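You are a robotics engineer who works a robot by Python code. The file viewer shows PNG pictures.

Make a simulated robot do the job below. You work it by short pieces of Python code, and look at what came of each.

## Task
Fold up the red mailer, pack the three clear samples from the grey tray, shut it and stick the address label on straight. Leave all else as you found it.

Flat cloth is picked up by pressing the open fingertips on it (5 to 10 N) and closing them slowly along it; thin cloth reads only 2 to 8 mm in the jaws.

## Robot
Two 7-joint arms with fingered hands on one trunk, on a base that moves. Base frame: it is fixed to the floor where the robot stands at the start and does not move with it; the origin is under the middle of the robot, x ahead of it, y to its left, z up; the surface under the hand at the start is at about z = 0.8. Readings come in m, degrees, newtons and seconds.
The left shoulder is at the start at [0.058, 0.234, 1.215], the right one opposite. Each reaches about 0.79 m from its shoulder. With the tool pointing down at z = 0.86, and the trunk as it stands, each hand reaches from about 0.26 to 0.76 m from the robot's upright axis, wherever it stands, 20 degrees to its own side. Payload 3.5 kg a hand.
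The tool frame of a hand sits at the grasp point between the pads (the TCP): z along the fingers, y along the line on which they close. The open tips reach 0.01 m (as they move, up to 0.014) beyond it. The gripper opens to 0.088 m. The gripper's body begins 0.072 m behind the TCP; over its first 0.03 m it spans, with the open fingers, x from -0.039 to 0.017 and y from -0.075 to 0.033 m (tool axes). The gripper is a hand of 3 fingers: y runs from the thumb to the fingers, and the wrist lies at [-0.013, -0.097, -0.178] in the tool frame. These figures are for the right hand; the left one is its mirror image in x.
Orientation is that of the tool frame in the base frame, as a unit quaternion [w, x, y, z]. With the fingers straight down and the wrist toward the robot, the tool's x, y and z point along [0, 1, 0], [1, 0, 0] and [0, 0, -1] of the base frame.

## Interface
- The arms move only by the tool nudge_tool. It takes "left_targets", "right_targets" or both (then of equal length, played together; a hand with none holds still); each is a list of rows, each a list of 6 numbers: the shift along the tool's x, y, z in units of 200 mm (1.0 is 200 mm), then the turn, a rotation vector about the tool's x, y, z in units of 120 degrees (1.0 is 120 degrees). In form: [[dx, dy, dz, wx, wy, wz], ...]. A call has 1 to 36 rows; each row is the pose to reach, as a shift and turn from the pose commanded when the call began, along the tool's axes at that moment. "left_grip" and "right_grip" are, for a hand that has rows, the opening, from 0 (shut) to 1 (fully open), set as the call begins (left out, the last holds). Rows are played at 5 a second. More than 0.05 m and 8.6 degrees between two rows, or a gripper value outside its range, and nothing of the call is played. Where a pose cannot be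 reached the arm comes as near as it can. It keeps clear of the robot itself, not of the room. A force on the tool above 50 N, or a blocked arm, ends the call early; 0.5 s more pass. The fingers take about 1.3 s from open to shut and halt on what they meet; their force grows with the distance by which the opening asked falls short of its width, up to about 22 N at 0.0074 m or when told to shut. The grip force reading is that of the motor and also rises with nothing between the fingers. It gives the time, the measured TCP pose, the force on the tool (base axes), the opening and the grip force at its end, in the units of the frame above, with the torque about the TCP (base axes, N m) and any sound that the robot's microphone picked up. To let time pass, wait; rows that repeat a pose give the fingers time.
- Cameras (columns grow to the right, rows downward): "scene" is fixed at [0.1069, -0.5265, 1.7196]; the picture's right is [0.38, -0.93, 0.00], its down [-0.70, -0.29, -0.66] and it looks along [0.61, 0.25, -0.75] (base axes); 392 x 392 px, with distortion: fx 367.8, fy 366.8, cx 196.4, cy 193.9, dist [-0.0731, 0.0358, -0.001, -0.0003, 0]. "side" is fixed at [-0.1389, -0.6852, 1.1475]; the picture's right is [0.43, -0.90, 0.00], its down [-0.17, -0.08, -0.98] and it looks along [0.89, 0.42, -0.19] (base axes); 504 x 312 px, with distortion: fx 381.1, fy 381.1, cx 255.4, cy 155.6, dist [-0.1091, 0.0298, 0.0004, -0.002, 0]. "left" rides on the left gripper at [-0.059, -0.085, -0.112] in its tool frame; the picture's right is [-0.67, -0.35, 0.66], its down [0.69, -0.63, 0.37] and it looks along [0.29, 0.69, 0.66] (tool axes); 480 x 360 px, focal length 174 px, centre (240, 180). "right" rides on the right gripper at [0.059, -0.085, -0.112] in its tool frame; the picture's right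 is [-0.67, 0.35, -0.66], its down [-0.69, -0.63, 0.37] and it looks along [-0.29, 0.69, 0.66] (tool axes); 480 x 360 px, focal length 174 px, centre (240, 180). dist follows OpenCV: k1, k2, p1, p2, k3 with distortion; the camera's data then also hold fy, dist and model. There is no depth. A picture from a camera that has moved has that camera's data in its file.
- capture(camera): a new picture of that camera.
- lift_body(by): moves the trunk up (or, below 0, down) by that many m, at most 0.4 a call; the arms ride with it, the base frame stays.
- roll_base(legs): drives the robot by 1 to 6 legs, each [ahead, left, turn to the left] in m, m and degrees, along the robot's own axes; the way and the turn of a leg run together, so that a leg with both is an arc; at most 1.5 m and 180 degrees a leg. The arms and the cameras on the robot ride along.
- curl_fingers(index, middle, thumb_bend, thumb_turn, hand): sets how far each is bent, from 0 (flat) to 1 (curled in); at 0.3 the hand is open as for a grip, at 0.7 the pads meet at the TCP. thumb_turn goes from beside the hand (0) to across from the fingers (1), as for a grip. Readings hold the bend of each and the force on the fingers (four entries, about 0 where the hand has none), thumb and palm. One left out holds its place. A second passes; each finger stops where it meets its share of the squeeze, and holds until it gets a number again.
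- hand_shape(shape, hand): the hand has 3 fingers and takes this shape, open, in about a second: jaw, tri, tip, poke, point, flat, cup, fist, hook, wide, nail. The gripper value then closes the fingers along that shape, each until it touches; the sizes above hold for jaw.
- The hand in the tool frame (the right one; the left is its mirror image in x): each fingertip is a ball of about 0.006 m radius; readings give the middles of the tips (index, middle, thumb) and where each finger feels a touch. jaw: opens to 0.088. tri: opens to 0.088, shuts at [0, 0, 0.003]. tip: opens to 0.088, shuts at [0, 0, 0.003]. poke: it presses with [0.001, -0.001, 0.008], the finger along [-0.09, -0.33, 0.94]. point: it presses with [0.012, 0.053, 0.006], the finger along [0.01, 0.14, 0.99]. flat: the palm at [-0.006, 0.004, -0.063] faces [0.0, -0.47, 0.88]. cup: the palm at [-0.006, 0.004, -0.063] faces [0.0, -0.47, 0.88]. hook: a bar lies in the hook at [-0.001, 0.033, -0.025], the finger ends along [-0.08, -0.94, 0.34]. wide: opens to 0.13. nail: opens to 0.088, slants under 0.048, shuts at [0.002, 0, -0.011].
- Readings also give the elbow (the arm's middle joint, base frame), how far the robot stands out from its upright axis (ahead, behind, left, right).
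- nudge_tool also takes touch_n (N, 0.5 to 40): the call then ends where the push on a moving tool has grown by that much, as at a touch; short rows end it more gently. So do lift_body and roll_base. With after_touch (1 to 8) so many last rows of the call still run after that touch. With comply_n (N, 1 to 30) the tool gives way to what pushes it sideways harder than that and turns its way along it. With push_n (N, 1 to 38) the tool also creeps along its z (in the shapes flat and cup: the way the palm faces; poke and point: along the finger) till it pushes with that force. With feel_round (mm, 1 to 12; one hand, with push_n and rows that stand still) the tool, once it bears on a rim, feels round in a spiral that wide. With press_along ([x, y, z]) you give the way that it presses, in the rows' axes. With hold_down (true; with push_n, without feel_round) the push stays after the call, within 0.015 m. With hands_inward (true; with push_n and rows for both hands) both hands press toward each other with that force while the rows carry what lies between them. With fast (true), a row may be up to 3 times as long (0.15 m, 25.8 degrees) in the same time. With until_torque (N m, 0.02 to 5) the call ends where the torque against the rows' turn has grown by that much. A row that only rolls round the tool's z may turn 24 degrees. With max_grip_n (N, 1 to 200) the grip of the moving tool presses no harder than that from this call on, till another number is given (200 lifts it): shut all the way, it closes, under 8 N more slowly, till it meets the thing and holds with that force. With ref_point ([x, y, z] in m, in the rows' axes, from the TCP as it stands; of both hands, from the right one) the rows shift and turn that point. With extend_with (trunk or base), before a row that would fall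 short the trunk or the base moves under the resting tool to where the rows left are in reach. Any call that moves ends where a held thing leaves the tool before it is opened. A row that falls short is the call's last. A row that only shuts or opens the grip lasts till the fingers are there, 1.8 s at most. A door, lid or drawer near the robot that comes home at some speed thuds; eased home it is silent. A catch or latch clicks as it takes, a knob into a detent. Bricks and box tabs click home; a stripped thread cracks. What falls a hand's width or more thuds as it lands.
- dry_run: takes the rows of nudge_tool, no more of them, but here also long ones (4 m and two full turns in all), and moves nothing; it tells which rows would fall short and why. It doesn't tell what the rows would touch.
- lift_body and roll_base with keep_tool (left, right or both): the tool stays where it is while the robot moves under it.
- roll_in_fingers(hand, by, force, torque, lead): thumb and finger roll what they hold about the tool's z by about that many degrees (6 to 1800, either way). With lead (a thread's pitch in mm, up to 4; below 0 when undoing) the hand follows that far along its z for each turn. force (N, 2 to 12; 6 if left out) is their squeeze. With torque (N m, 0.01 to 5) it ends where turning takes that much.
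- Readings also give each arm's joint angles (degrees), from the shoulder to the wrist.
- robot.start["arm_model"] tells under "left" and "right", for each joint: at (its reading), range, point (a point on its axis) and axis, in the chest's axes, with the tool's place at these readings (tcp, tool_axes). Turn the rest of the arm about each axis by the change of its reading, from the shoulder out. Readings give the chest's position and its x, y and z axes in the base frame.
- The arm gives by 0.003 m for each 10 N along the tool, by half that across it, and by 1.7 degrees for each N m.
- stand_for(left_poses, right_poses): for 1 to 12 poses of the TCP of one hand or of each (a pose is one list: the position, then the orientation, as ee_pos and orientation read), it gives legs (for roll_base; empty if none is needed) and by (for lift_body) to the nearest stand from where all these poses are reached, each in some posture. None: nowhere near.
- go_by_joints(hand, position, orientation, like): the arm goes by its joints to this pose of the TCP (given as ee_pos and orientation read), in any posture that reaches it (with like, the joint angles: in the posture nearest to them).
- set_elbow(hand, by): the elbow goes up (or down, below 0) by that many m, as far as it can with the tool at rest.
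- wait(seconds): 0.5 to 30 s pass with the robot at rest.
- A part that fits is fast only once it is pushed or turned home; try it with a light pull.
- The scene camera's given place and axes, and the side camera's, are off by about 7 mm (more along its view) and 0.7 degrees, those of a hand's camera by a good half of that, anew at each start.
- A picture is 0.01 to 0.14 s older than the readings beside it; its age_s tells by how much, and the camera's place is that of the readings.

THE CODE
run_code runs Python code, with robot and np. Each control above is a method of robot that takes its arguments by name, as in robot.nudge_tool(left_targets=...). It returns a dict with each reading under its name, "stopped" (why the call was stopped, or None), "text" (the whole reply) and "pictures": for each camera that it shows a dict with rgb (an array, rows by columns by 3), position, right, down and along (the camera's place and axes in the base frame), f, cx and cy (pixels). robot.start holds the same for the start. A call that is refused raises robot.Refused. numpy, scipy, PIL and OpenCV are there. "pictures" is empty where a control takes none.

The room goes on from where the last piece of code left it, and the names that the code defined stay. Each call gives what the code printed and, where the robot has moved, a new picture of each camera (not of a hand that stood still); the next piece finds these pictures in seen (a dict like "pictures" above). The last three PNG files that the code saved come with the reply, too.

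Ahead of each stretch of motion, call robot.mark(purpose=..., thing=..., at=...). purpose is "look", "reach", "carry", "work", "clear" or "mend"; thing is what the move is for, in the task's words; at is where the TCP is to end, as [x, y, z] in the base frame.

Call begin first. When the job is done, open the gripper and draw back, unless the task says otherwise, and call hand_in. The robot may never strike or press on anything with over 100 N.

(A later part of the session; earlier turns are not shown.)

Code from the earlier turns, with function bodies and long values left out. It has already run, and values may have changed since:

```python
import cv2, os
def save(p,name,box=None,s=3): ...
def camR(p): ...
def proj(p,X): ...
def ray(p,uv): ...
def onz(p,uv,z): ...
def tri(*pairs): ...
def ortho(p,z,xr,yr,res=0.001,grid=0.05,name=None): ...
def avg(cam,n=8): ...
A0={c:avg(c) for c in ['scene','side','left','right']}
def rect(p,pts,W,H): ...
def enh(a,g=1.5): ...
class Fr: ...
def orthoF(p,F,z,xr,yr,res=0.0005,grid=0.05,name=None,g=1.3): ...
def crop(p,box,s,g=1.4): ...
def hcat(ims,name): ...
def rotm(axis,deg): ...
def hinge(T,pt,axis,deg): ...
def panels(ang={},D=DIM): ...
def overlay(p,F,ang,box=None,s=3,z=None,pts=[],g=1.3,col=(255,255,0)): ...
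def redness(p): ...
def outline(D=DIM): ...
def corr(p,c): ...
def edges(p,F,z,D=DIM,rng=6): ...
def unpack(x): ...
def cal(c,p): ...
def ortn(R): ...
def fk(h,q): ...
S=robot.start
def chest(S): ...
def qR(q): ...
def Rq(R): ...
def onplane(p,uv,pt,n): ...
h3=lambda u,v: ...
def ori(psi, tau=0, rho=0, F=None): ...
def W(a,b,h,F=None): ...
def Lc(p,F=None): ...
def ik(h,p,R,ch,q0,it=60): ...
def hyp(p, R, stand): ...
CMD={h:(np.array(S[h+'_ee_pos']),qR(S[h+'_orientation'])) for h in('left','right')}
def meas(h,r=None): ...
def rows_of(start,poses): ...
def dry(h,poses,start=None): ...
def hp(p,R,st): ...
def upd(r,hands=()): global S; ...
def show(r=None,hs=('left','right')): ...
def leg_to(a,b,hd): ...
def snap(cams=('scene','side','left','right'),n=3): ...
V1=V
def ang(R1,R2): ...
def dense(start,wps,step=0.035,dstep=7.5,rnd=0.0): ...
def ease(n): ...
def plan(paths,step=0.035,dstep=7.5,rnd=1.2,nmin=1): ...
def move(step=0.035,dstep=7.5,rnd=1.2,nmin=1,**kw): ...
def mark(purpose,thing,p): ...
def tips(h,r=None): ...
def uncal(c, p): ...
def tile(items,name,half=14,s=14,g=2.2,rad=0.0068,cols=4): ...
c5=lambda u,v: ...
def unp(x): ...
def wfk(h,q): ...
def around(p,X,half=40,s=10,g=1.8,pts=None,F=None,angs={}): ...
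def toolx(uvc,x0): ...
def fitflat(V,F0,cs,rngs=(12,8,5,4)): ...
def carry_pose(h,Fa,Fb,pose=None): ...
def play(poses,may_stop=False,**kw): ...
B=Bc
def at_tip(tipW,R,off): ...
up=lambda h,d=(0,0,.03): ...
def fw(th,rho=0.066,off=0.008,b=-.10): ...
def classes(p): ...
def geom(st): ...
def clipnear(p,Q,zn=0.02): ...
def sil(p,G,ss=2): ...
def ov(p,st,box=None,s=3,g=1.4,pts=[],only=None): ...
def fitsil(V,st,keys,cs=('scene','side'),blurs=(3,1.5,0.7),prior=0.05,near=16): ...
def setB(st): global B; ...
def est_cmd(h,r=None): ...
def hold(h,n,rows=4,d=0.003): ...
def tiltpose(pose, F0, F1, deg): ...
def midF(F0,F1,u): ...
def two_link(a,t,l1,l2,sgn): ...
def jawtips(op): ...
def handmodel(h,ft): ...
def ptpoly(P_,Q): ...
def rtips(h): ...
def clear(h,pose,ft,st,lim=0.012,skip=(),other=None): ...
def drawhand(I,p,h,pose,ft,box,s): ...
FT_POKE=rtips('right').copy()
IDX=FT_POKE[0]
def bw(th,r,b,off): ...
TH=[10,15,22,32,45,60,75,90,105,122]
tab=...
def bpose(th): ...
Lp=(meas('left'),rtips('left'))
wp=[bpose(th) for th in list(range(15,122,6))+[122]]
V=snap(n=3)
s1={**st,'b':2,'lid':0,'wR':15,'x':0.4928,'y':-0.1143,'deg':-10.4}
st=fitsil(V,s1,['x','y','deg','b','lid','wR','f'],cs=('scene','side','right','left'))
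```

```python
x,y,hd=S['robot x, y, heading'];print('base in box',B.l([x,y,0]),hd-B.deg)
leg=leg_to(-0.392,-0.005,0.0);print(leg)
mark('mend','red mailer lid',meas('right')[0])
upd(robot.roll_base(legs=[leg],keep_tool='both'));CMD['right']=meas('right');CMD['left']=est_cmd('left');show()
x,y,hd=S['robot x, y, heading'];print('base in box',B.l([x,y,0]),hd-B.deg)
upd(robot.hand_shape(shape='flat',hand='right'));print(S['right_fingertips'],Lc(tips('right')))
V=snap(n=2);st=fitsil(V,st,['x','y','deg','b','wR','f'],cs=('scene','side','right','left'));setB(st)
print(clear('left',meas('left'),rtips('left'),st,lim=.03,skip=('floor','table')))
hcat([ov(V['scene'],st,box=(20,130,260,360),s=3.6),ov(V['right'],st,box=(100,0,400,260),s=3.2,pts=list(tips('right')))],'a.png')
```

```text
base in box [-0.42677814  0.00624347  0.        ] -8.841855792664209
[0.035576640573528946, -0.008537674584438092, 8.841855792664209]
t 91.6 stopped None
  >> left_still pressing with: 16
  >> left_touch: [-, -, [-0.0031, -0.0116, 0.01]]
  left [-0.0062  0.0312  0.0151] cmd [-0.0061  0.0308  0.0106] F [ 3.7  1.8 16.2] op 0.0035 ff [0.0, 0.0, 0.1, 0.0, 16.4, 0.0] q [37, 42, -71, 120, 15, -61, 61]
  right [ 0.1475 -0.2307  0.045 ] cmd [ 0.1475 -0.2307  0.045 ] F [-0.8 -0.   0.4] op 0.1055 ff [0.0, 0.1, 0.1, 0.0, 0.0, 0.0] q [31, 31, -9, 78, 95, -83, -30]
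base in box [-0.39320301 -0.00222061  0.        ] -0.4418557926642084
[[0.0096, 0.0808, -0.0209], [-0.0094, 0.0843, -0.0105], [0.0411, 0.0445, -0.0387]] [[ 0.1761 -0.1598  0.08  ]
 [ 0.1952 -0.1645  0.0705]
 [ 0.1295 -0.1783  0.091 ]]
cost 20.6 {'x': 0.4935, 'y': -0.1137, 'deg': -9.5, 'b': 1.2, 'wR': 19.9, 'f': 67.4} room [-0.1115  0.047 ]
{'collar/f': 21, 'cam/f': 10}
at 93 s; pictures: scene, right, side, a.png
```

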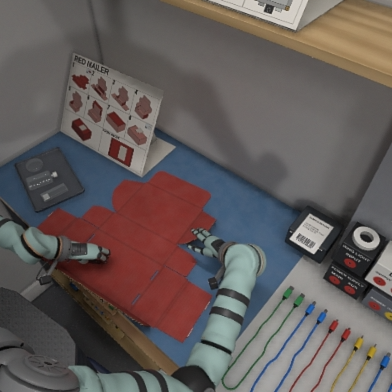

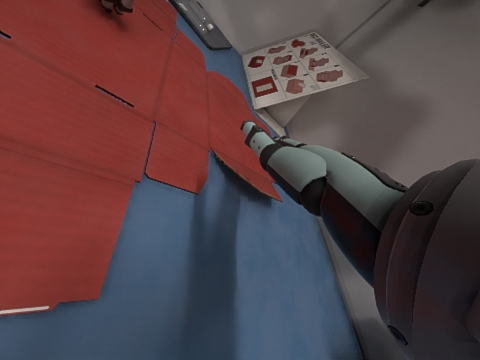

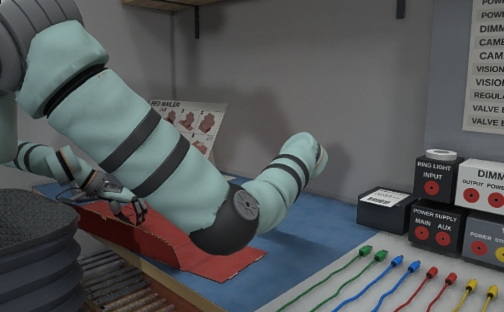

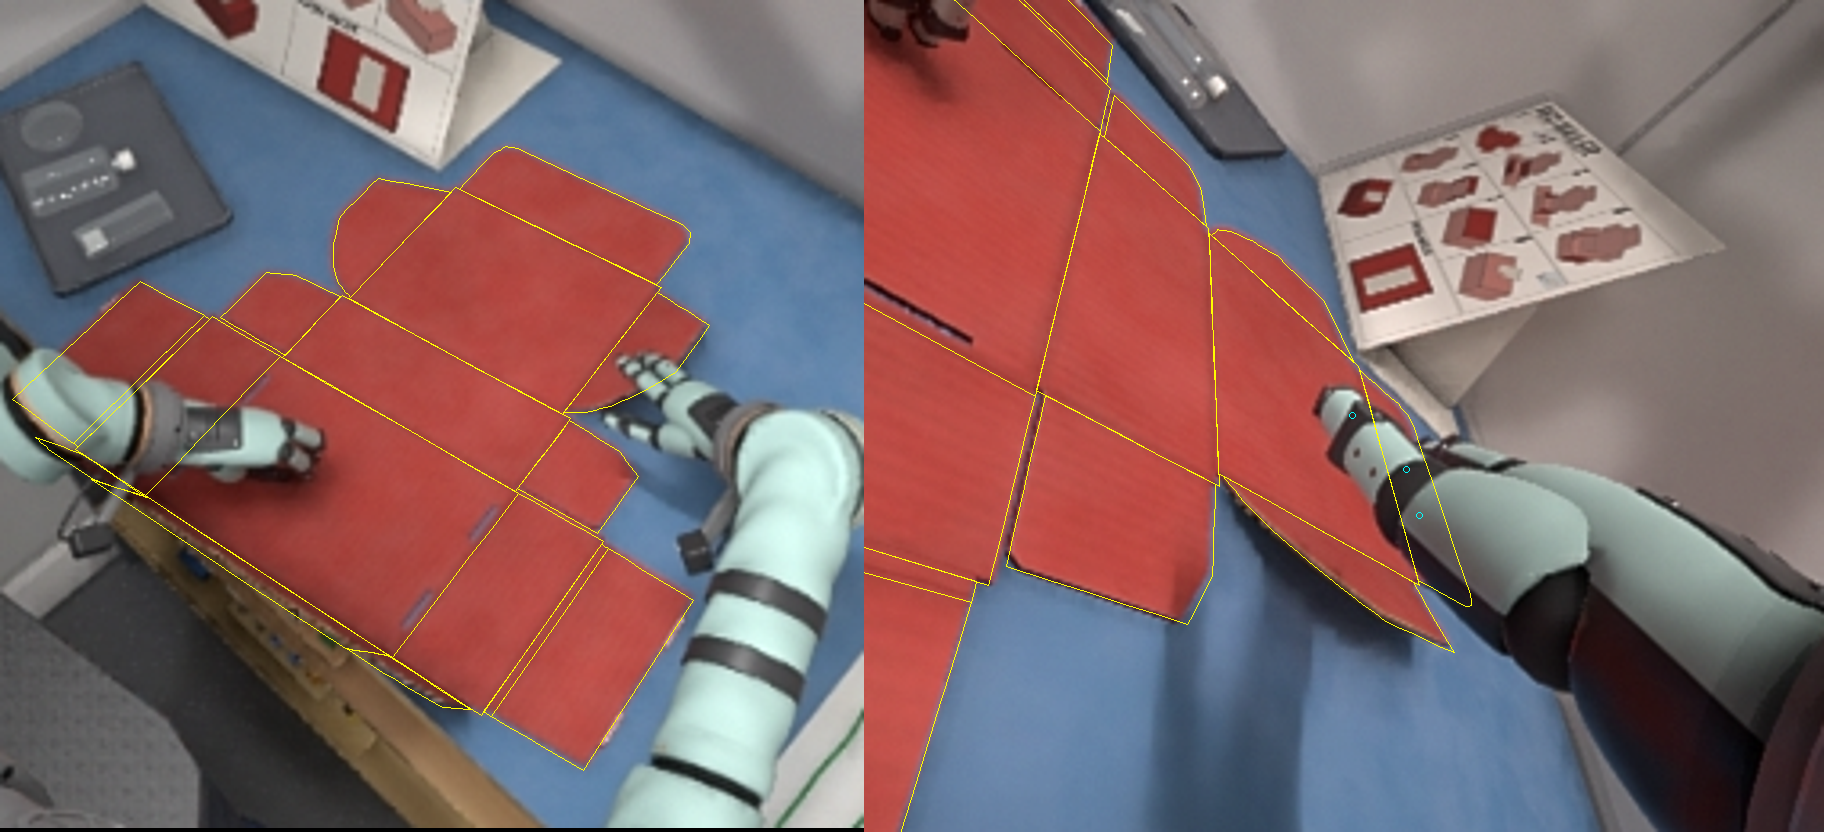

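```python
FT_FLAT=np.array([[0.011,0.086,-0.017],[-0.012,0.087,-0.015],[0.038,0.045,-0.04]]);MID=np.array([0,.0865,-.016])
_hm=handmodel
def handmodel(h,ft):
    N,X,Rr=_hm(h,ft)
    if ft[2][0]>0.02:
        m=np.array([1,1,1.]) if h=='right' else np.array([-1,1,1.]);idx=[i for i,n in enumerate(N) if n in('thenar','thumb','thumbtip')]
        for j,i in enumerate(idx):
            u=j/(len(idx)-1);X[i]=(np.array([.014,-.025,-.085])*(1-u)+np.array(ft[2])*u+[.008*np.sin(np.pi*u),0,0])*m
    return N,X,Rr
print('elbow',Lc(S['right_elbow']))
for psi,tau in[(60,17),(66,15),(72,12)]:
    R=ori(psi,tau);d=np.array([np.cos(np.radians(psi)),np.sin(np.radians(psi)),0])
    e=np.array([.238,-.140,.0095]);a=at_tip(W(*(e-d*.06)),R,MID);b=at_tip(W(*e),R,MID)
    print(psi,tau,clear('right',a,FT_FLAT,st),clear('right',b,FT_FLAT,{**st,'wR':32}),dry('right',[at_tip(W(*(e-d*.06+[0,0,.04])),R,MID),a,b])['text'].split('\n')[0])
```

```text
elbow [-0.1843 -0.3832  0.1769]
60 17 {'indextip/table': 4, 'middletip/table': 3} {'thumbtip/wR': 7, 'index/wR': -9, 'indextip/wR': -9, 'middle/wR': 3, 'middletip/wR': 3, 'indextip/table': 4, 'middletip/table': 3} every row is in reach
66 15 {'indextip/table': 4, 'middletip/table': 3} {'thumbtip/wR': 9, 'index/wR': -9, 'indextip/wR': -9, 'middle/wR': 2, 'middletip/wR': 2, 'indextip/table': 4, 'middletip/table': 3} every row is in reach
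72 12 {'indextip/table': 4, 'middletip/table': 3} {'thumbtip/wR': 11, 'index/wR': -9, 'indextip/wR': -9, 'middle/wR': 0, 'middletip/wR': 0, 'indextip/table': 4, 'middletip/table': 3} right hand would fall short: row 2, 3 (row 2: the arm is stretched; short by 0.004 m and 0.0 degrees; the last pose is in reach with the trunk moved by -0.1 m; with extend_with the robot looks for a place from which the rows are in reach)
at 93 s; pictures: scene, side
```

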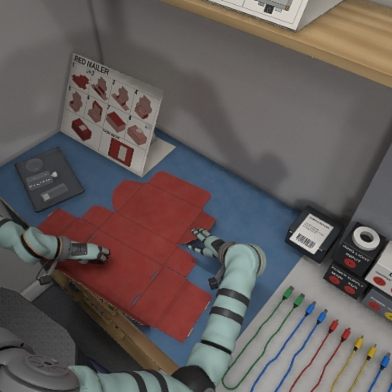

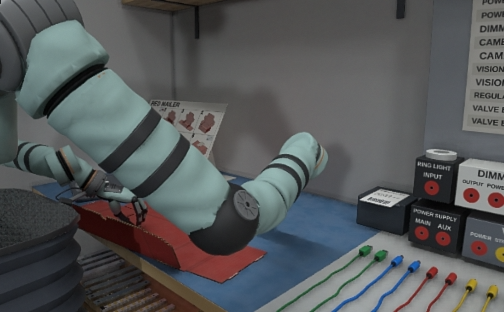

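```python
RW=ori(64,17);d=np.array([np.cos(np.radians(64)),np.sin(np.radians(64)),0]);e=np.array([.238,-.140,.0095])
mark('reach','red mailer lid',at_tip(W(*e),RW,MID)[0])
move(right=[at_tip(W(*(e-d*.068+[0,0,.045])),RW,MID),at_tip(W(*(e-d*.06+[0,0,.002])),RW,MID)],step=0.02,rnd=.8);show(hs=('right',));print(S['right_fingertips'],Lc(tips('right')))
V=snap(('right','left','scene'),n=2)
hcat([ov(V['left'],st,box=(150,0,330,200),s=4.2,pts=list(tips('right'))),ov(V['right'],st,box=(160,30,360,230),s=4.2,pts=list(tips('right')))],'a.png')
```

```text
t 94.4 stopped None
  >> left_still pressing with: 16
  >> left_touch: [-, -, [-0.0016, -0.0094, 0.0104]]
  >> right joints allow a turn about the tool's z of: [190.0, -10.0]
  right [ 0.1776 -0.2622 -0.0294] cmd [ 0.1775 -0.2641 -0.0291] F [-0.2  0.2 -0.1] op 0.0001 ff [0.1, 0.1, 0.0, 0.0, 0.0, 0.0] q [39, 26, -2, 43, 104, -81, -64]
[[0.0098, 0.0815, -0.0199], [-0.0092, 0.0884, -0.0157], [0.0343, 0.0469, -0.0402]] [[ 0.2004 -0.1929  0.0132]
 [ 0.2209 -0.1942  0.0112]
 [ 0.1613 -0.2172  0.0226]]
at 94 s; pictures: scene, right, side, a.png
```

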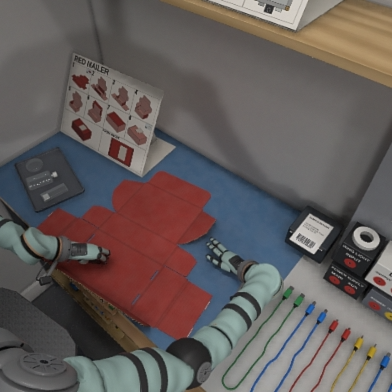

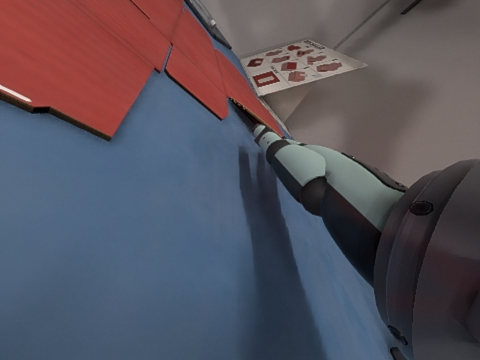

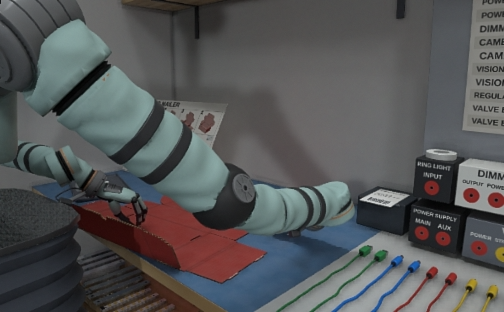

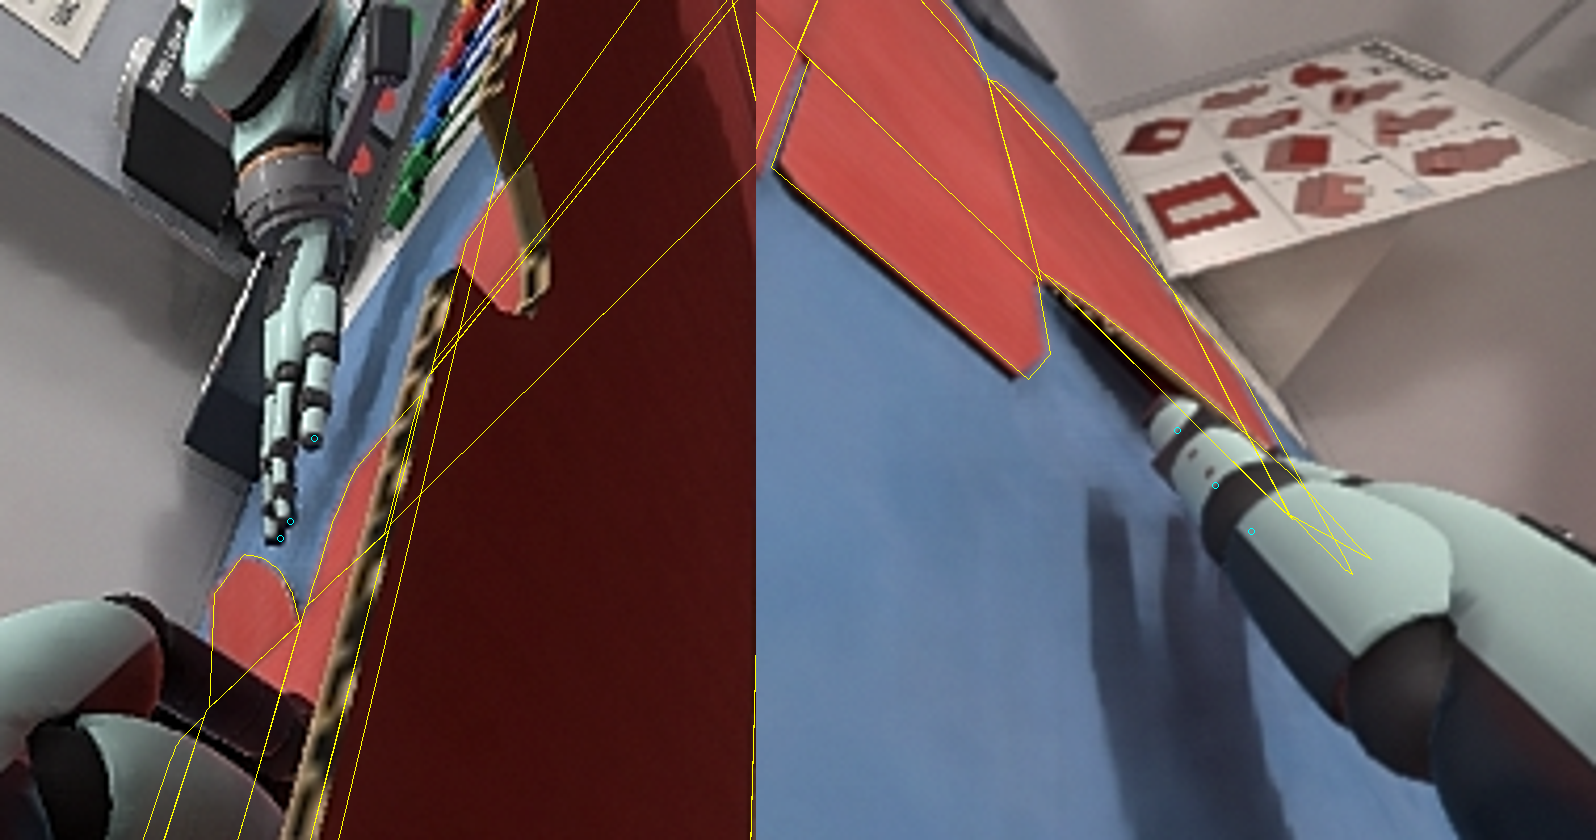

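```python
FT_FLAT=rtips('right').copy();MID=FT_FLAT[:2].mean(0);CMD['right']=meas('right')
TH=[1,8,18,30,45,60,75,90,105,124]
tab=dict(r=[.158]*10,b=[-.138,-.134,-.131,-.130,-.130,-.130,-.130,-.130,-.130,-.130],off=[-.005,-.003,0,.003,.005,.007,.008,.008,.007,.005],psi=[64,64,66,70,75,80,85,88,88,88],tau=[17,19,22,25,25,25,25,25,22,18])
def bpose(th):
    v={k:np.interp(th,TH,x) for k,x in tab.items()};return at_tip(bw(th,v['r'],v['b'],v['off']),ori(v['psi'],v['tau']),MID)
Lp=(meas('left'),rtips('left'))
for th in[8,18,30,45,60,90,124]: print(th,clear('right',bpose(th),FT_FLAT,{**st,'b':th,'wR':30},lim=.01,other=Lp))
wp0=[at_tip(W(*(e-d*.045)),RW,MID),at_tip(W(*(e-d*.005)),RW,MID)]
print(dry('right',wp0+[bpose(th) for th in TH])['text'].split('\n')[0])
```

```text
8 {'thumbtip/wR': -1, 'index/wR': -3, 'indextip/wR': -8, 'middle/wR': 3, 'middletip/wR': 2}
18 {'thumbtip/wR': -4, 'index/wR': -7, 'indextip/wR': -8, 'middle/wR': 6, 'middletip/wR': 4}
30 {'thumbtip/wR': -6, 'index/wR': -8, 'indextip/wR': -8, 'middletip/wR': 7}
45 {'thumbtip/wR': -7, 'index/wR': -9, 'indextip/wR': -9}
60 {'thumbtip/wR': -8, 'index/wR': -3, 'indextip/wR': -3}
90 {'thumbtip/wR': -3, 'indextip/wR': 1}
124 {'thumbtip/wR': 4, 'indextip/wR': 0, 'middletip/wR': 9}
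every row is in reach
at 94 s; pictures: scene, side
```

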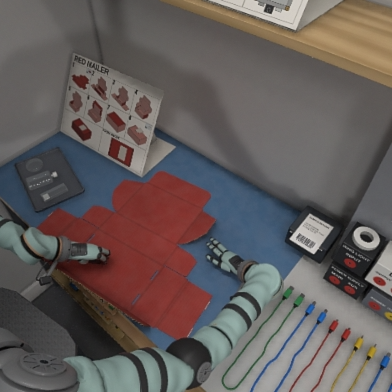

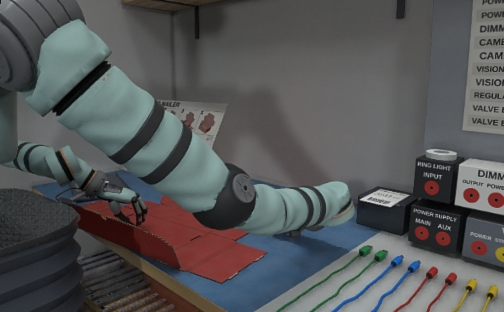

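```python
tab=dict(r=[.158]*10,b=[-.138,-.135,-.132,-.130,-.130,-.130,-.130,-.130,-.130,-.130],off=[-.005,-.003,-.001,.001,.001,.001,.001,.001,.001,.001],psi=[64,65,69,75,82,88,90,90,90,90],tau=[17,19,22,25,25,25,25,25,25,25],th=[0,6,16,28,43,58,73,86,96,104])
def bpose(th):
    v={k:np.interp(th,TH,x) for k,x in tab.items()};return at_tip(bw(th,v['r'],v['b'],v['off']),B.R@rotm([0,1,0],-v['th'])@B.R.T@ori(v['psi'],v['tau']),MID)
for th in[8,18,30,45,60,90,124]: print(th,clear('right',bpose(th),FT_FLAT,{**st,'b':th,'wR':28},lim=.01,other=Lp))
t=dry('right',wp0+[bpose(th) for th in TH])['text'].split('\n')[0];print(t)
if 'every' in t:
    mark('work','red mailer back wall',bpose(124)[0])
    move(right=wp0+[bpose(th) for th in(1,8,18,27,35)],step=0.012,dstep=5,rnd=.5);show()
    V=snap(('scene','side','right'),n=2)
    st=fitsil(V,{**st,'b':35,'wR':30},['x','y','deg','b','lid','wR'],cs=('scene','side','right'));setB(st);print(Lc(tips('right')))
    hcat([ov(V['scene'],st,box=(20,130,260,360),s=3.6),ov(V['right'],st,box=(100,0,400,260),s=3.2,pts=list(tips('right')))],'a.png')
```

```text
8 {'thumbtip/wR': 2, 'index/wR': -2, 'indextip/wR': -7, 'middle/wR': 1, 'middletip/wR': 0}
18 {'thumbtip/wR': 6, 'index/wR': -4, 'indextip/wR': -8, 'middle/wR': 4, 'middletip/wR': 0}
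30 {'middletip/lid': 9, 'index/wR': -8, 'indextip/wR': -8, 'middle/wR': 6, 'middletip/wR': 0}
45 {'middletip/lid': 7, 'index/wR': -9, 'indextip/wR': -9, 'middle/wR': 6, 'middletip/wR': 0}
60 {'middletip/lid': 6, 'index/wR': -9, 'indextip/wR': -9, 'middle/wR': 6, 'middletip/wR': -1}
90 {'middletip/lid': 6, 'index/wR': -9, 'indextip/wR': -9, 'middle/wR': 6, 'middletip/wR': -1}
124 {'middletip/lid': 6, 'thumbtip/wR': 8, 'index/wR': -9, 'indextip/wR': -9, 'middle/wR': 9, 'middletip/wR': 2}
every row is in reach
t 97.9 stopped None
  >> left_still pressing with: 16
  >> left_touch: [-, -, [-0.0012, -0.0105, 0.0102]]
  >> right_touch: [[0.0142, 0.0885, -0.0223], [-0.0061, 0.0951, -0.0149], -]
  >> right joints allow a turn about the tool's z of: [90.0, -360.0]
  left [-0.0066  0.0301  0.0141] cmd [-0.0056  0.0309  0.0106] F [-0.5  1.7 16.8] op 0.0023 ff [0.1, 0.0, 0.1, 0.0, 16.5, 0.0] q [37, 42, -71, 120, 15, -61, 61]
  right [ 0.2257 -0.2002  0.0406] cmd [ 0.2253 -0.1978  0.0395] F [ 1.6 -2.9 -0.9] op 0.0001 ff [0.6, 3.2, 0.0, 0.1, 0.1, 0.0] q [42, 19, 7, 46, 113, -83, -100]
cost 64.6 {'x': 0.4992, 'y': -0.1126, 'deg': -8.9, 'b': 29.2, 'lid': 6.2, 'wR': 45.1} room [-0.1063  0.0496]
[[ 0.1913 -0.1397  0.0892]
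 [ 0.2112 -0.1355  0.0972]
 [ 0.1644 -0.1717  0.0727]]
at 98 s; pictures: scene, right, side, a.png
```

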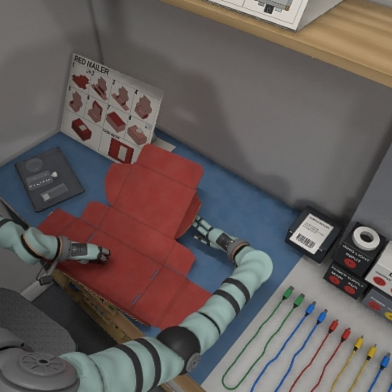

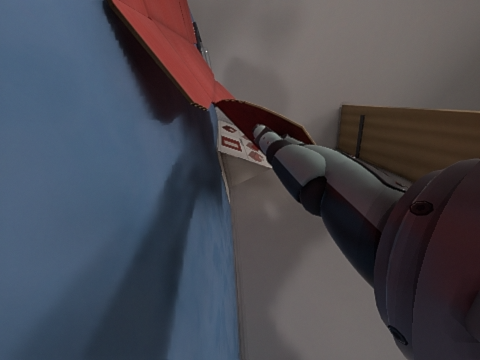

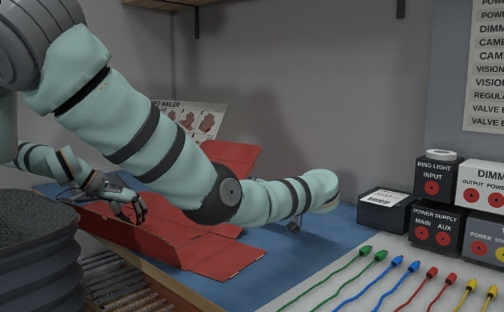

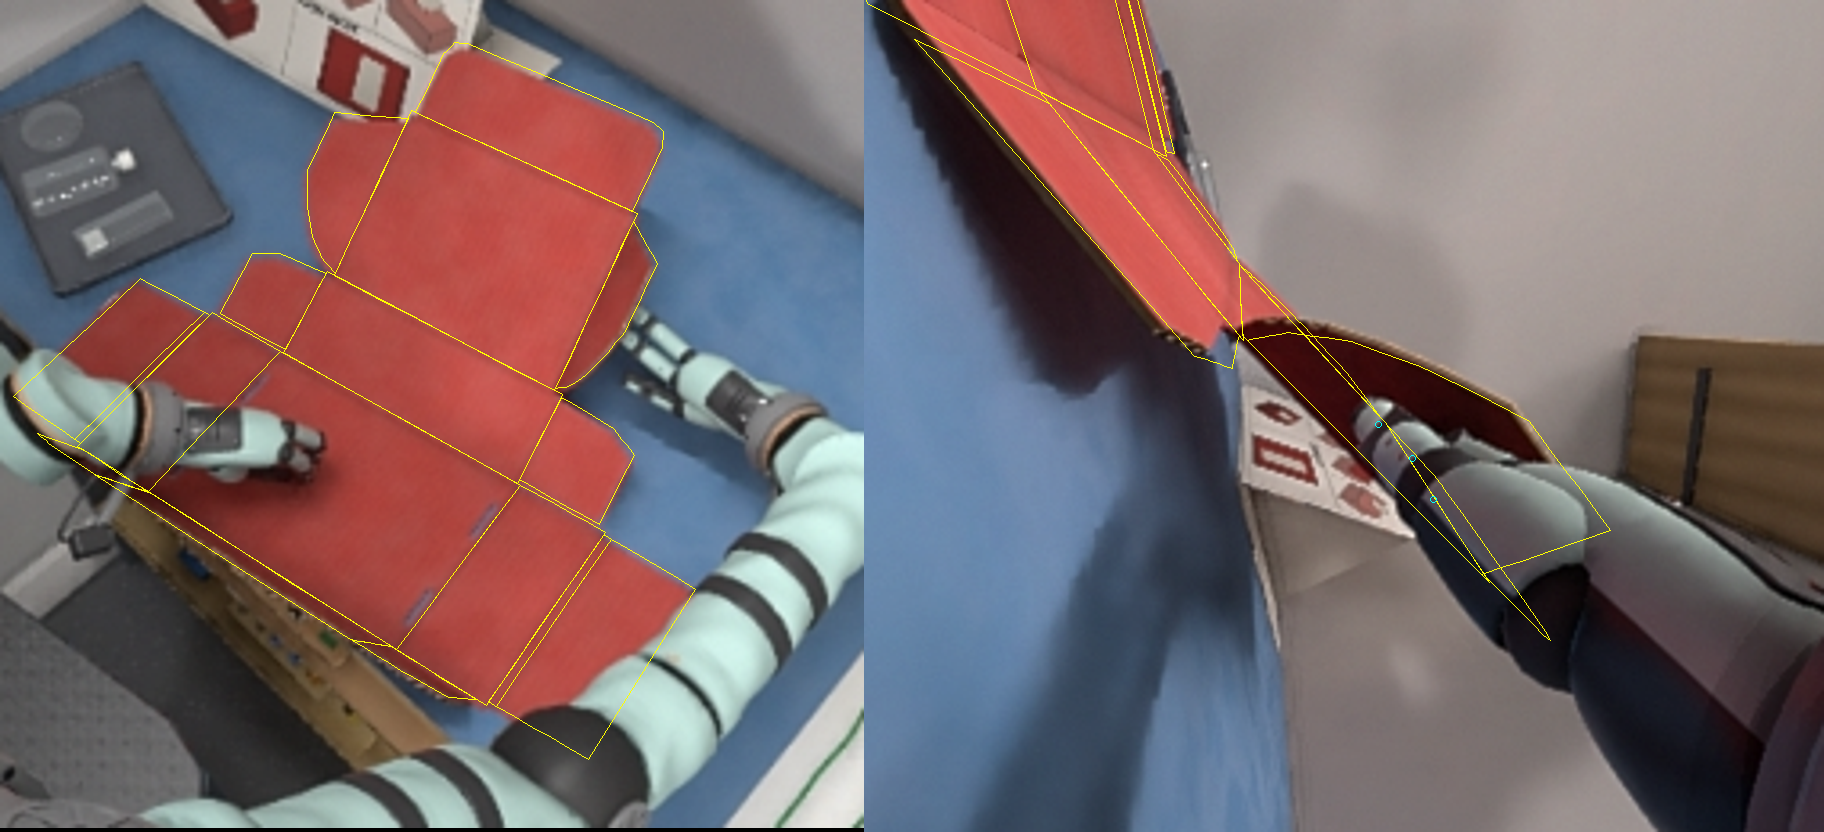

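```python
V=snap(n=2);st=fitsil(V,{**st,'x':.4935,'y':-.1137,'deg':-9.4},['x','y','deg','b','lid','wR','f','roll','pitch','z'],cs=('scene','side','left'));
st.update(roll=0,pitch=0,z=0);setB(st);CMD['right']=meas('right')
m=Lc(tips('right')[:2].mean(0));print(m,np.hypot(m[0]-.0795,m[2]-.0015),np.degrees(np.arctan2(m[2]-.0015,m[0]-.0795)))
tab['r']=[float(np.hypot(m[0]-.0795,m[2]-.0015))]*10;tab['b']=[float(m[1])-.001]*10;tab['off']=[0]*10
ps=plan({'right':[bpose(th) for th in list(range(42,125,8))+[124]]},step=0.014,dstep=5.5,rnd=.5);ps['right']+=[ps['right'][-1]]*2
play(ps);show()
V=snap(n=2);st=fitsil(V,{**st,'b':118,'lid':5,'wR':42},['x','y','deg','b','lid','wR'],cs=('scene','side','right'));print(Lc(tips('right')))
hcat([ov(V['scene'],st,box=(0,130,240,360),s=3.6),ov(V['side'],st,box=(80,80,330,310),s=3.6)],'a.png')
```

```text
cost 86.0 {'x': 0.4994, 'y': -0.1092, 'deg': -9.2, 'b': 28.6, 'lid': 6.8, 'wR': 41.1, 'f': 67.8, 'roll': -0.0, 'pitch': -0.1, 'z': -0.0015} room [-0.107   0.0529]
[ 0.2022 -0.14    0.0932] 0.15318022065527911 36.772646775185606
t 103.3 stopped None
  >> left_mean force: [1.53, 2.6, 15.9]
  >> left_still pressing with: 16
  >> left_touch: [-, -, [-0.0011, -0.0104, 0.0102]]
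  >> right_mean force: [0.55, -0.95, 0.89]
  >> right_touch: [[0.0141, 0.0835, -0.0253], [-0.0045, 0.0921, -0.0216], -]
  >> right joints allow a turn about the tool's z of: [80.0, -40.0]
  left [-0.0117  0.025   0.0138] cmd [-0.0105  0.0255  0.0106] F [ 1.6  3.  15.1] op 0.0025 ff [0.0, 0.0, 0.1, 0.0, 16.0, 0.0] q [37, 42, -71, 119, 15, -61, 61]
  right [ 0.0454 -0.2084  0.1389] cmd [ 0.0443 -0.2105  0.1414] F [ 0.3 -1.1  1.2] op 0.0806 ff [0.3, 1.0, 0.1, 0.1, 0.1, 0.1] q [1, 9, 14, 102, 130, -88, -157]
cost 55.9 {'x': 0.4937, 'y': -0.11, 'deg': -9.0, 'b': 115.3, 'lid': -3.2, 'wR': 59.5} room [-0.1123  0.0506]
[[-0.0023 -0.1443  0.1175]
 [-0.0071 -0.134   0.1357]
 [-0.0009 -0.1826  0.0922]]
at 103 s; pictures: scene, right, side, a.png
```

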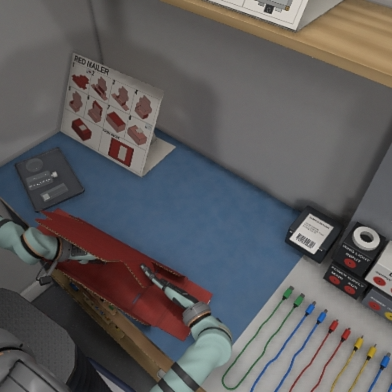

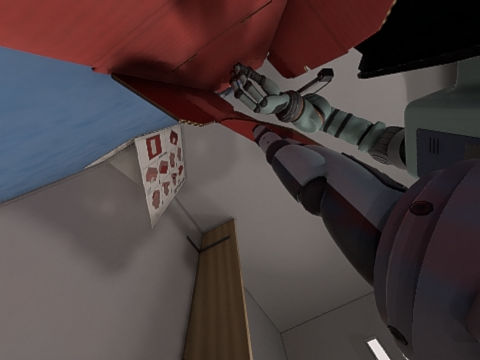

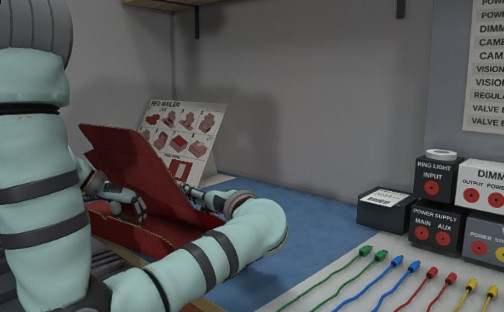

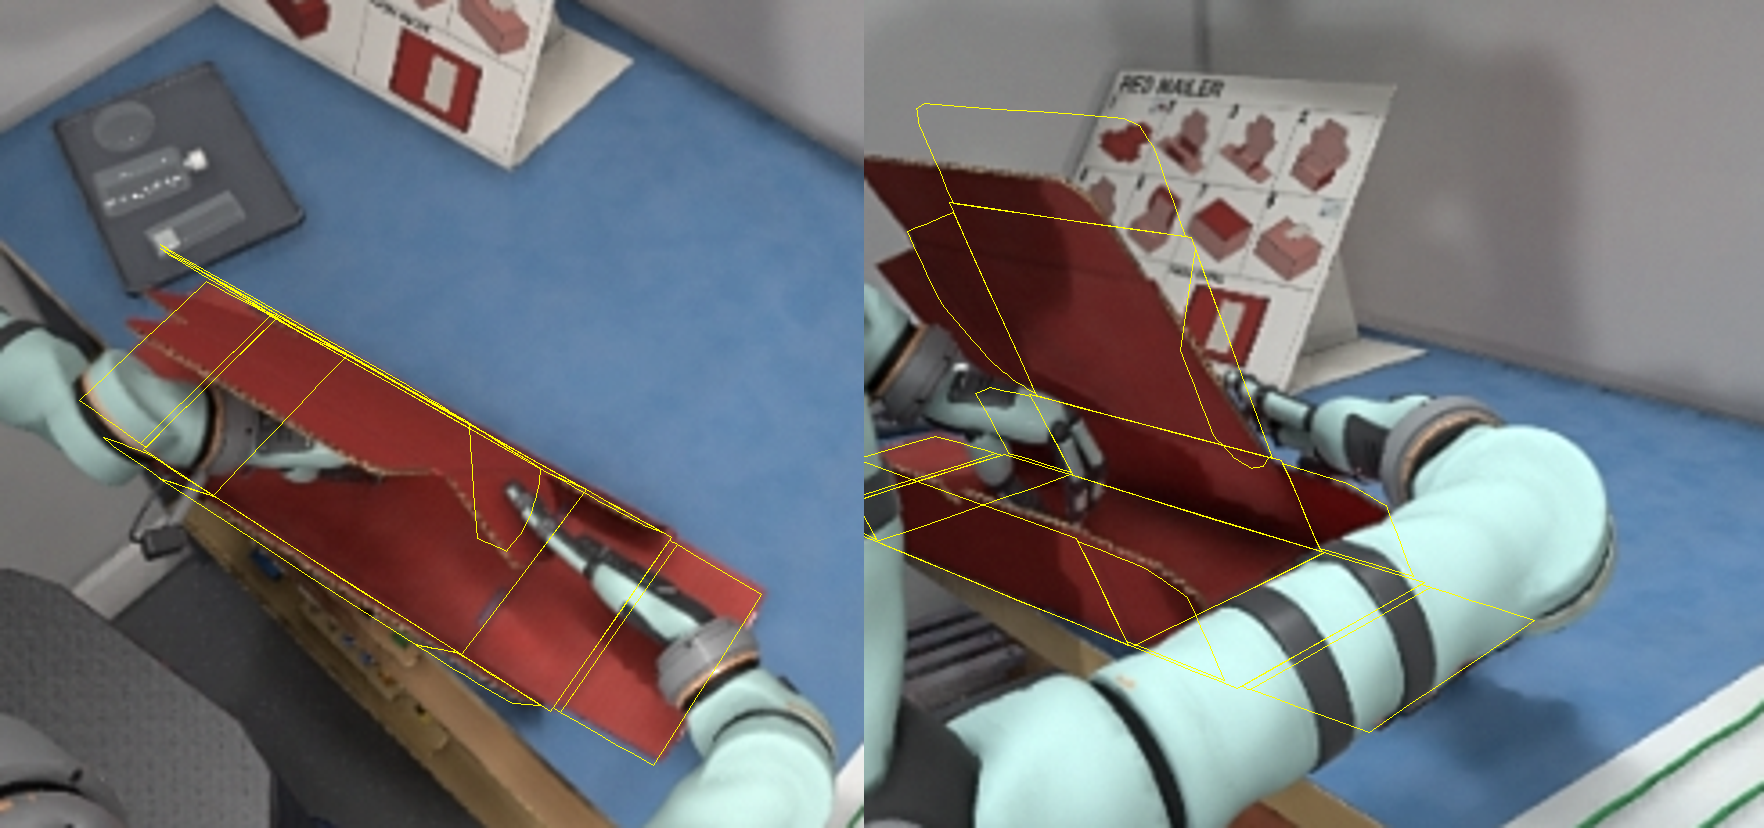

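```python
BG={'scene':[A0['scene']['rgb'],V1['scene']['rgb']],'side':[A0['side']['rgb'],V1['side']['rgb']]}
def classes(p):
    r=p['rgb'].astype(float);s=r.sum(-1)+20
    red=((r[...,0]-r[...,1])/s>0.15)&((r[...,0]-r[...,2])/s>0.14)&(r[...,0]>38)&((r[...,1]-r[...,2])/s<0.06)
    blue=((r[...,2]-r[...,0])/s>0.11)&(r[...,2]>r[...,1]+8)
    cam={392:'scene',312:'side'}.get(r.shape[0])
    if cam:
        m=np.zeros(r.shape[:2],np.uint8)
        cv2.fillPoly(m,[np.array([(74,50),(170,90),(147,180),(58,134)] if cam=='scene' else [(150,96),(232,100),(203,192),(120,172)],np.int32)],1)
        ch=lambda a:a/(a.sum(-1,keepdims=True)+20)
        same=np.zeros(r.shape[:2],bool)
        for g in BG[cam]:
            g=g.astype(float);same|=(np.abs(ch(g)-ch(r)).sum(-1)<.035)&(np.abs(g.sum(-1)-r.sum(-1))<.3*g.sum(-1))
        bgr=np.zeros(r.shape[:2],bool)
        for g in BG[cam]: g=g.astype(float);bgr|=((g[...,0]-g[...,1])/(g.sum(-1)+20)>0.08)
        bgr=cv2.dilate((bgr&(m>0)).astype(np.uint8),np.ones((5,5),np.uint8))>0
        blue=blue|(same&~red&(r.sum(-1)>170)&((r[...,1]-r[...,0])<8));red=red&~bgr;blue&=~bgr
    return red,blue
f0=S['right_finger forces']
upd(robot.wait(seconds=5));print(f0,S['right_finger forces'],[l for l in S['text'].split('\n') if 'mean' in l],S['right_ft_force'])
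V=snap(n=2);st=fitsil(V,{**st,'b':120,'lid':4,'wR':45},['x','y','deg','b','lid','wR','f'],cs=('scene','side'));print(Lc(tips('right')))
hcat([ov(V['scene'],st,box=(0,130,240,360),s=3.6),ov(V['side'],st,box=(60,80,310,310),s=3.6)],'a.png')
```

```text
[0.3, 1.0, 0.1, 0.1, 0.1, 0.1] [1.5, 0.0, 0.0, 0.1, 0.0, 0.0] ['left_mean force: [2.0, 1.73, 16.37]', 'right_mean force: [0.77, -0.53, 0.55]'] [1.2, -1.1, 0.8]
cost 7.1 {'x': 0.4958, 'y': -0.1117, 'deg': -8.5, 'b': 120.1, 'lid': 5.9, 'wR': 45.0, 'f': 69.6} room [-0.1098  0.0495]
[[-0.0054 -0.1458  0.1181]
 [-0.0046 -0.1366  0.1378]
 [-0.0011 -0.1846  0.0935]]
at 109 s; pictures: scene, right, side, a.png
```

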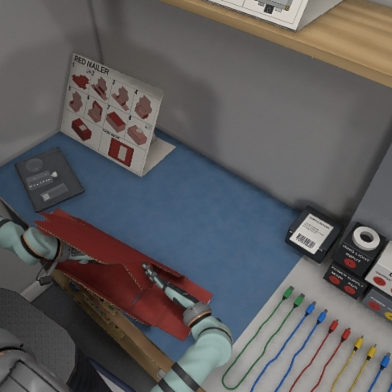

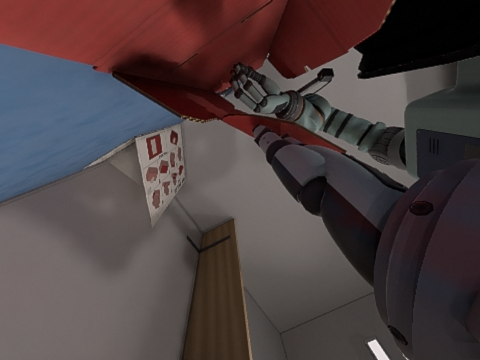

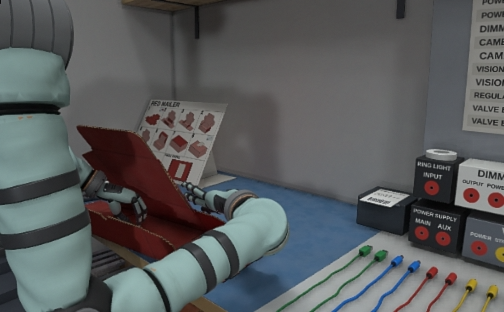

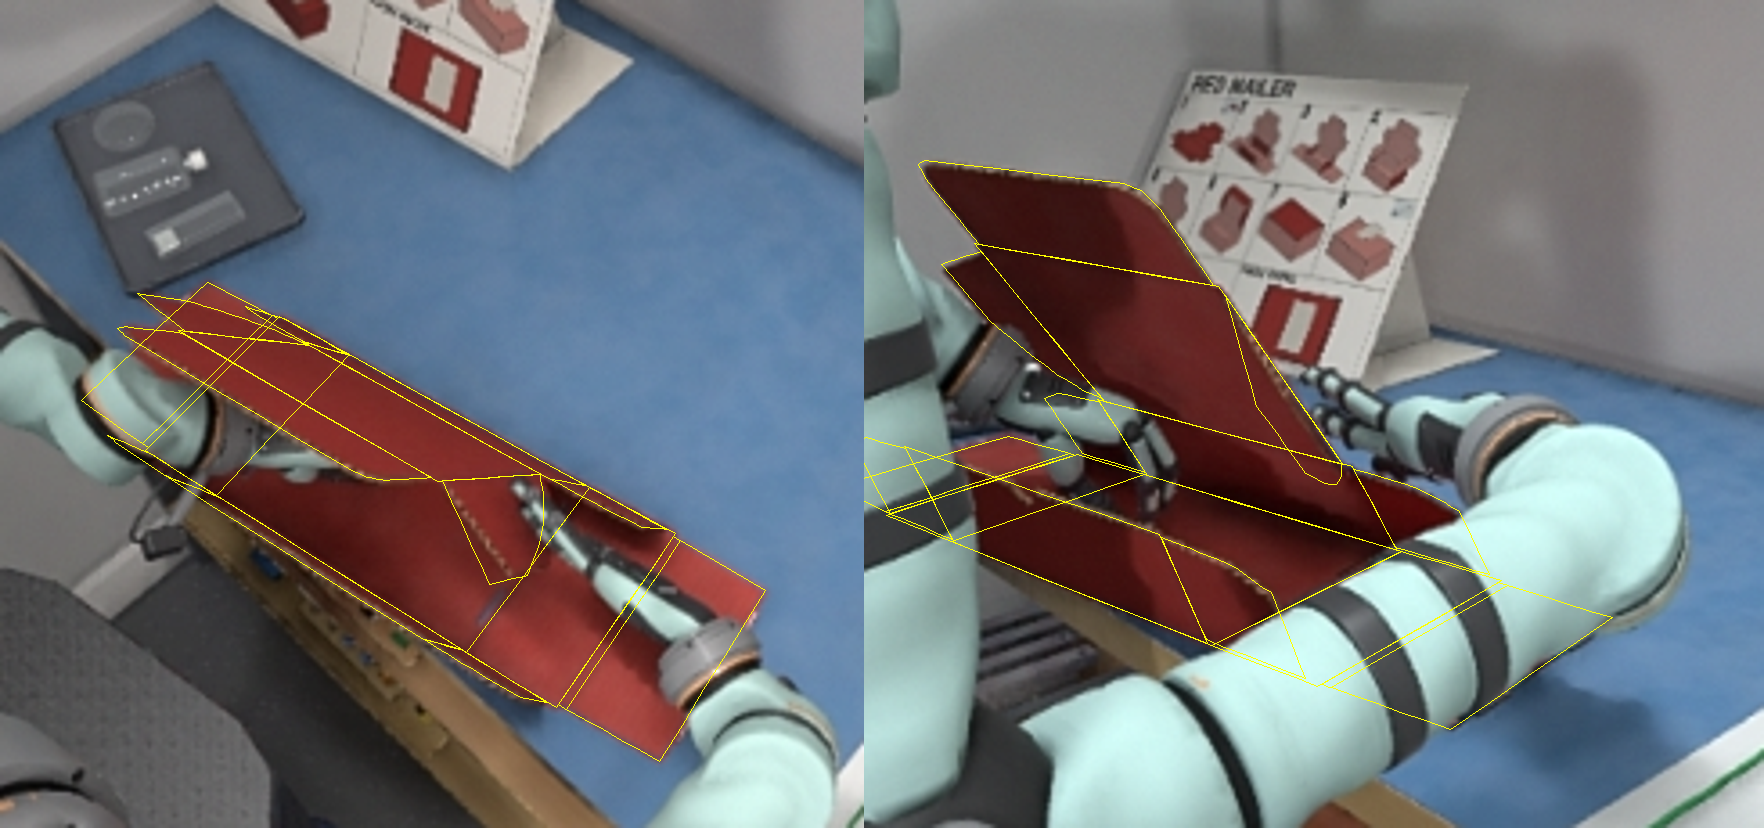

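```python
setB(st);CMD['right']=meas('right');RMAX=dict(f=140,b=120)
def HS(pitch,tilt=0,yaw=0,side=1): return B.R@rotm([0,1,0],tilt)@B.R.T@ori(0,yaw,side*(90-pitch))
wp=[bpose(th) for th in(115,100,85,70,57,47)]
p,R=wp[-1];out=(p+B.v([0,-.065,.005]),R)
mid=(W(.08,-.27,.10),ori(60,10,10));end=(W(-.06,-.235,.09),HS(30))
print(dry('right',wp+[out,mid,end])['text'].split('\n')[0])
for q in(out,mid,end): print(clear('right',q,FT_FLAT,{**st,'b':50,'lid':0,'wR':22},lim=.02))
mark('clear','red mailer back wall',out[0])
move(right=wp+[out],step=0.022,dstep=7.5,rnd=.5);show()
V=snap(n=2);st=fitsil(V,{**st,'b':50,'lid':0,'wR':22},['x','y','deg','b','lid','wR','f'],cs=('scene','side','right'));setB(st)
hcat([ov(V['scene'],st,box=(0,100,260,360),s=3.3),ov(V['side'],st,box=(60,80,330,310),s=3.3)],'a.png')
```

```text
every row is in reach
{}
{}
{}
t 111.8 stopped None
  >> left_still pressing with: 16
  >> left_touch: [-, -, [-0.0012, -0.0103, 0.0098]]
  >> right joints allow a turn about the tool's z of: [90.0, -360.0]
  left [-0.0083  0.0281  0.0137] cmd [-0.0071  0.0287  0.0106] F [ 1.9  1.  14.4] op 0.0039 ff [0.1, 0.0, 0.0, 0.0, 15.1, 0.0] q [37, 42, -71, 120, 15, -61, 61]
  right [ 0.215  -0.2738  0.0759] cmd [ 0.2148 -0.275   0.0758] F [-0.3 -0.2  0. ] op 0.0806 ff [0.0, 0.1, 0.0, 0.0, 0.1, 0.0] q [42, 29, 3, 44, 128, -91, -112]
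cost 48.6 {'x': 0.4965, 'y': -0.1128, 'deg': -9.2, 'b': 60.1, 'lid': -2.3, 'wR': 24.2, 'f': 70.5} room [-0.1089  0.0486]
at 112 s; pictures: scene, right, side, a.png
```

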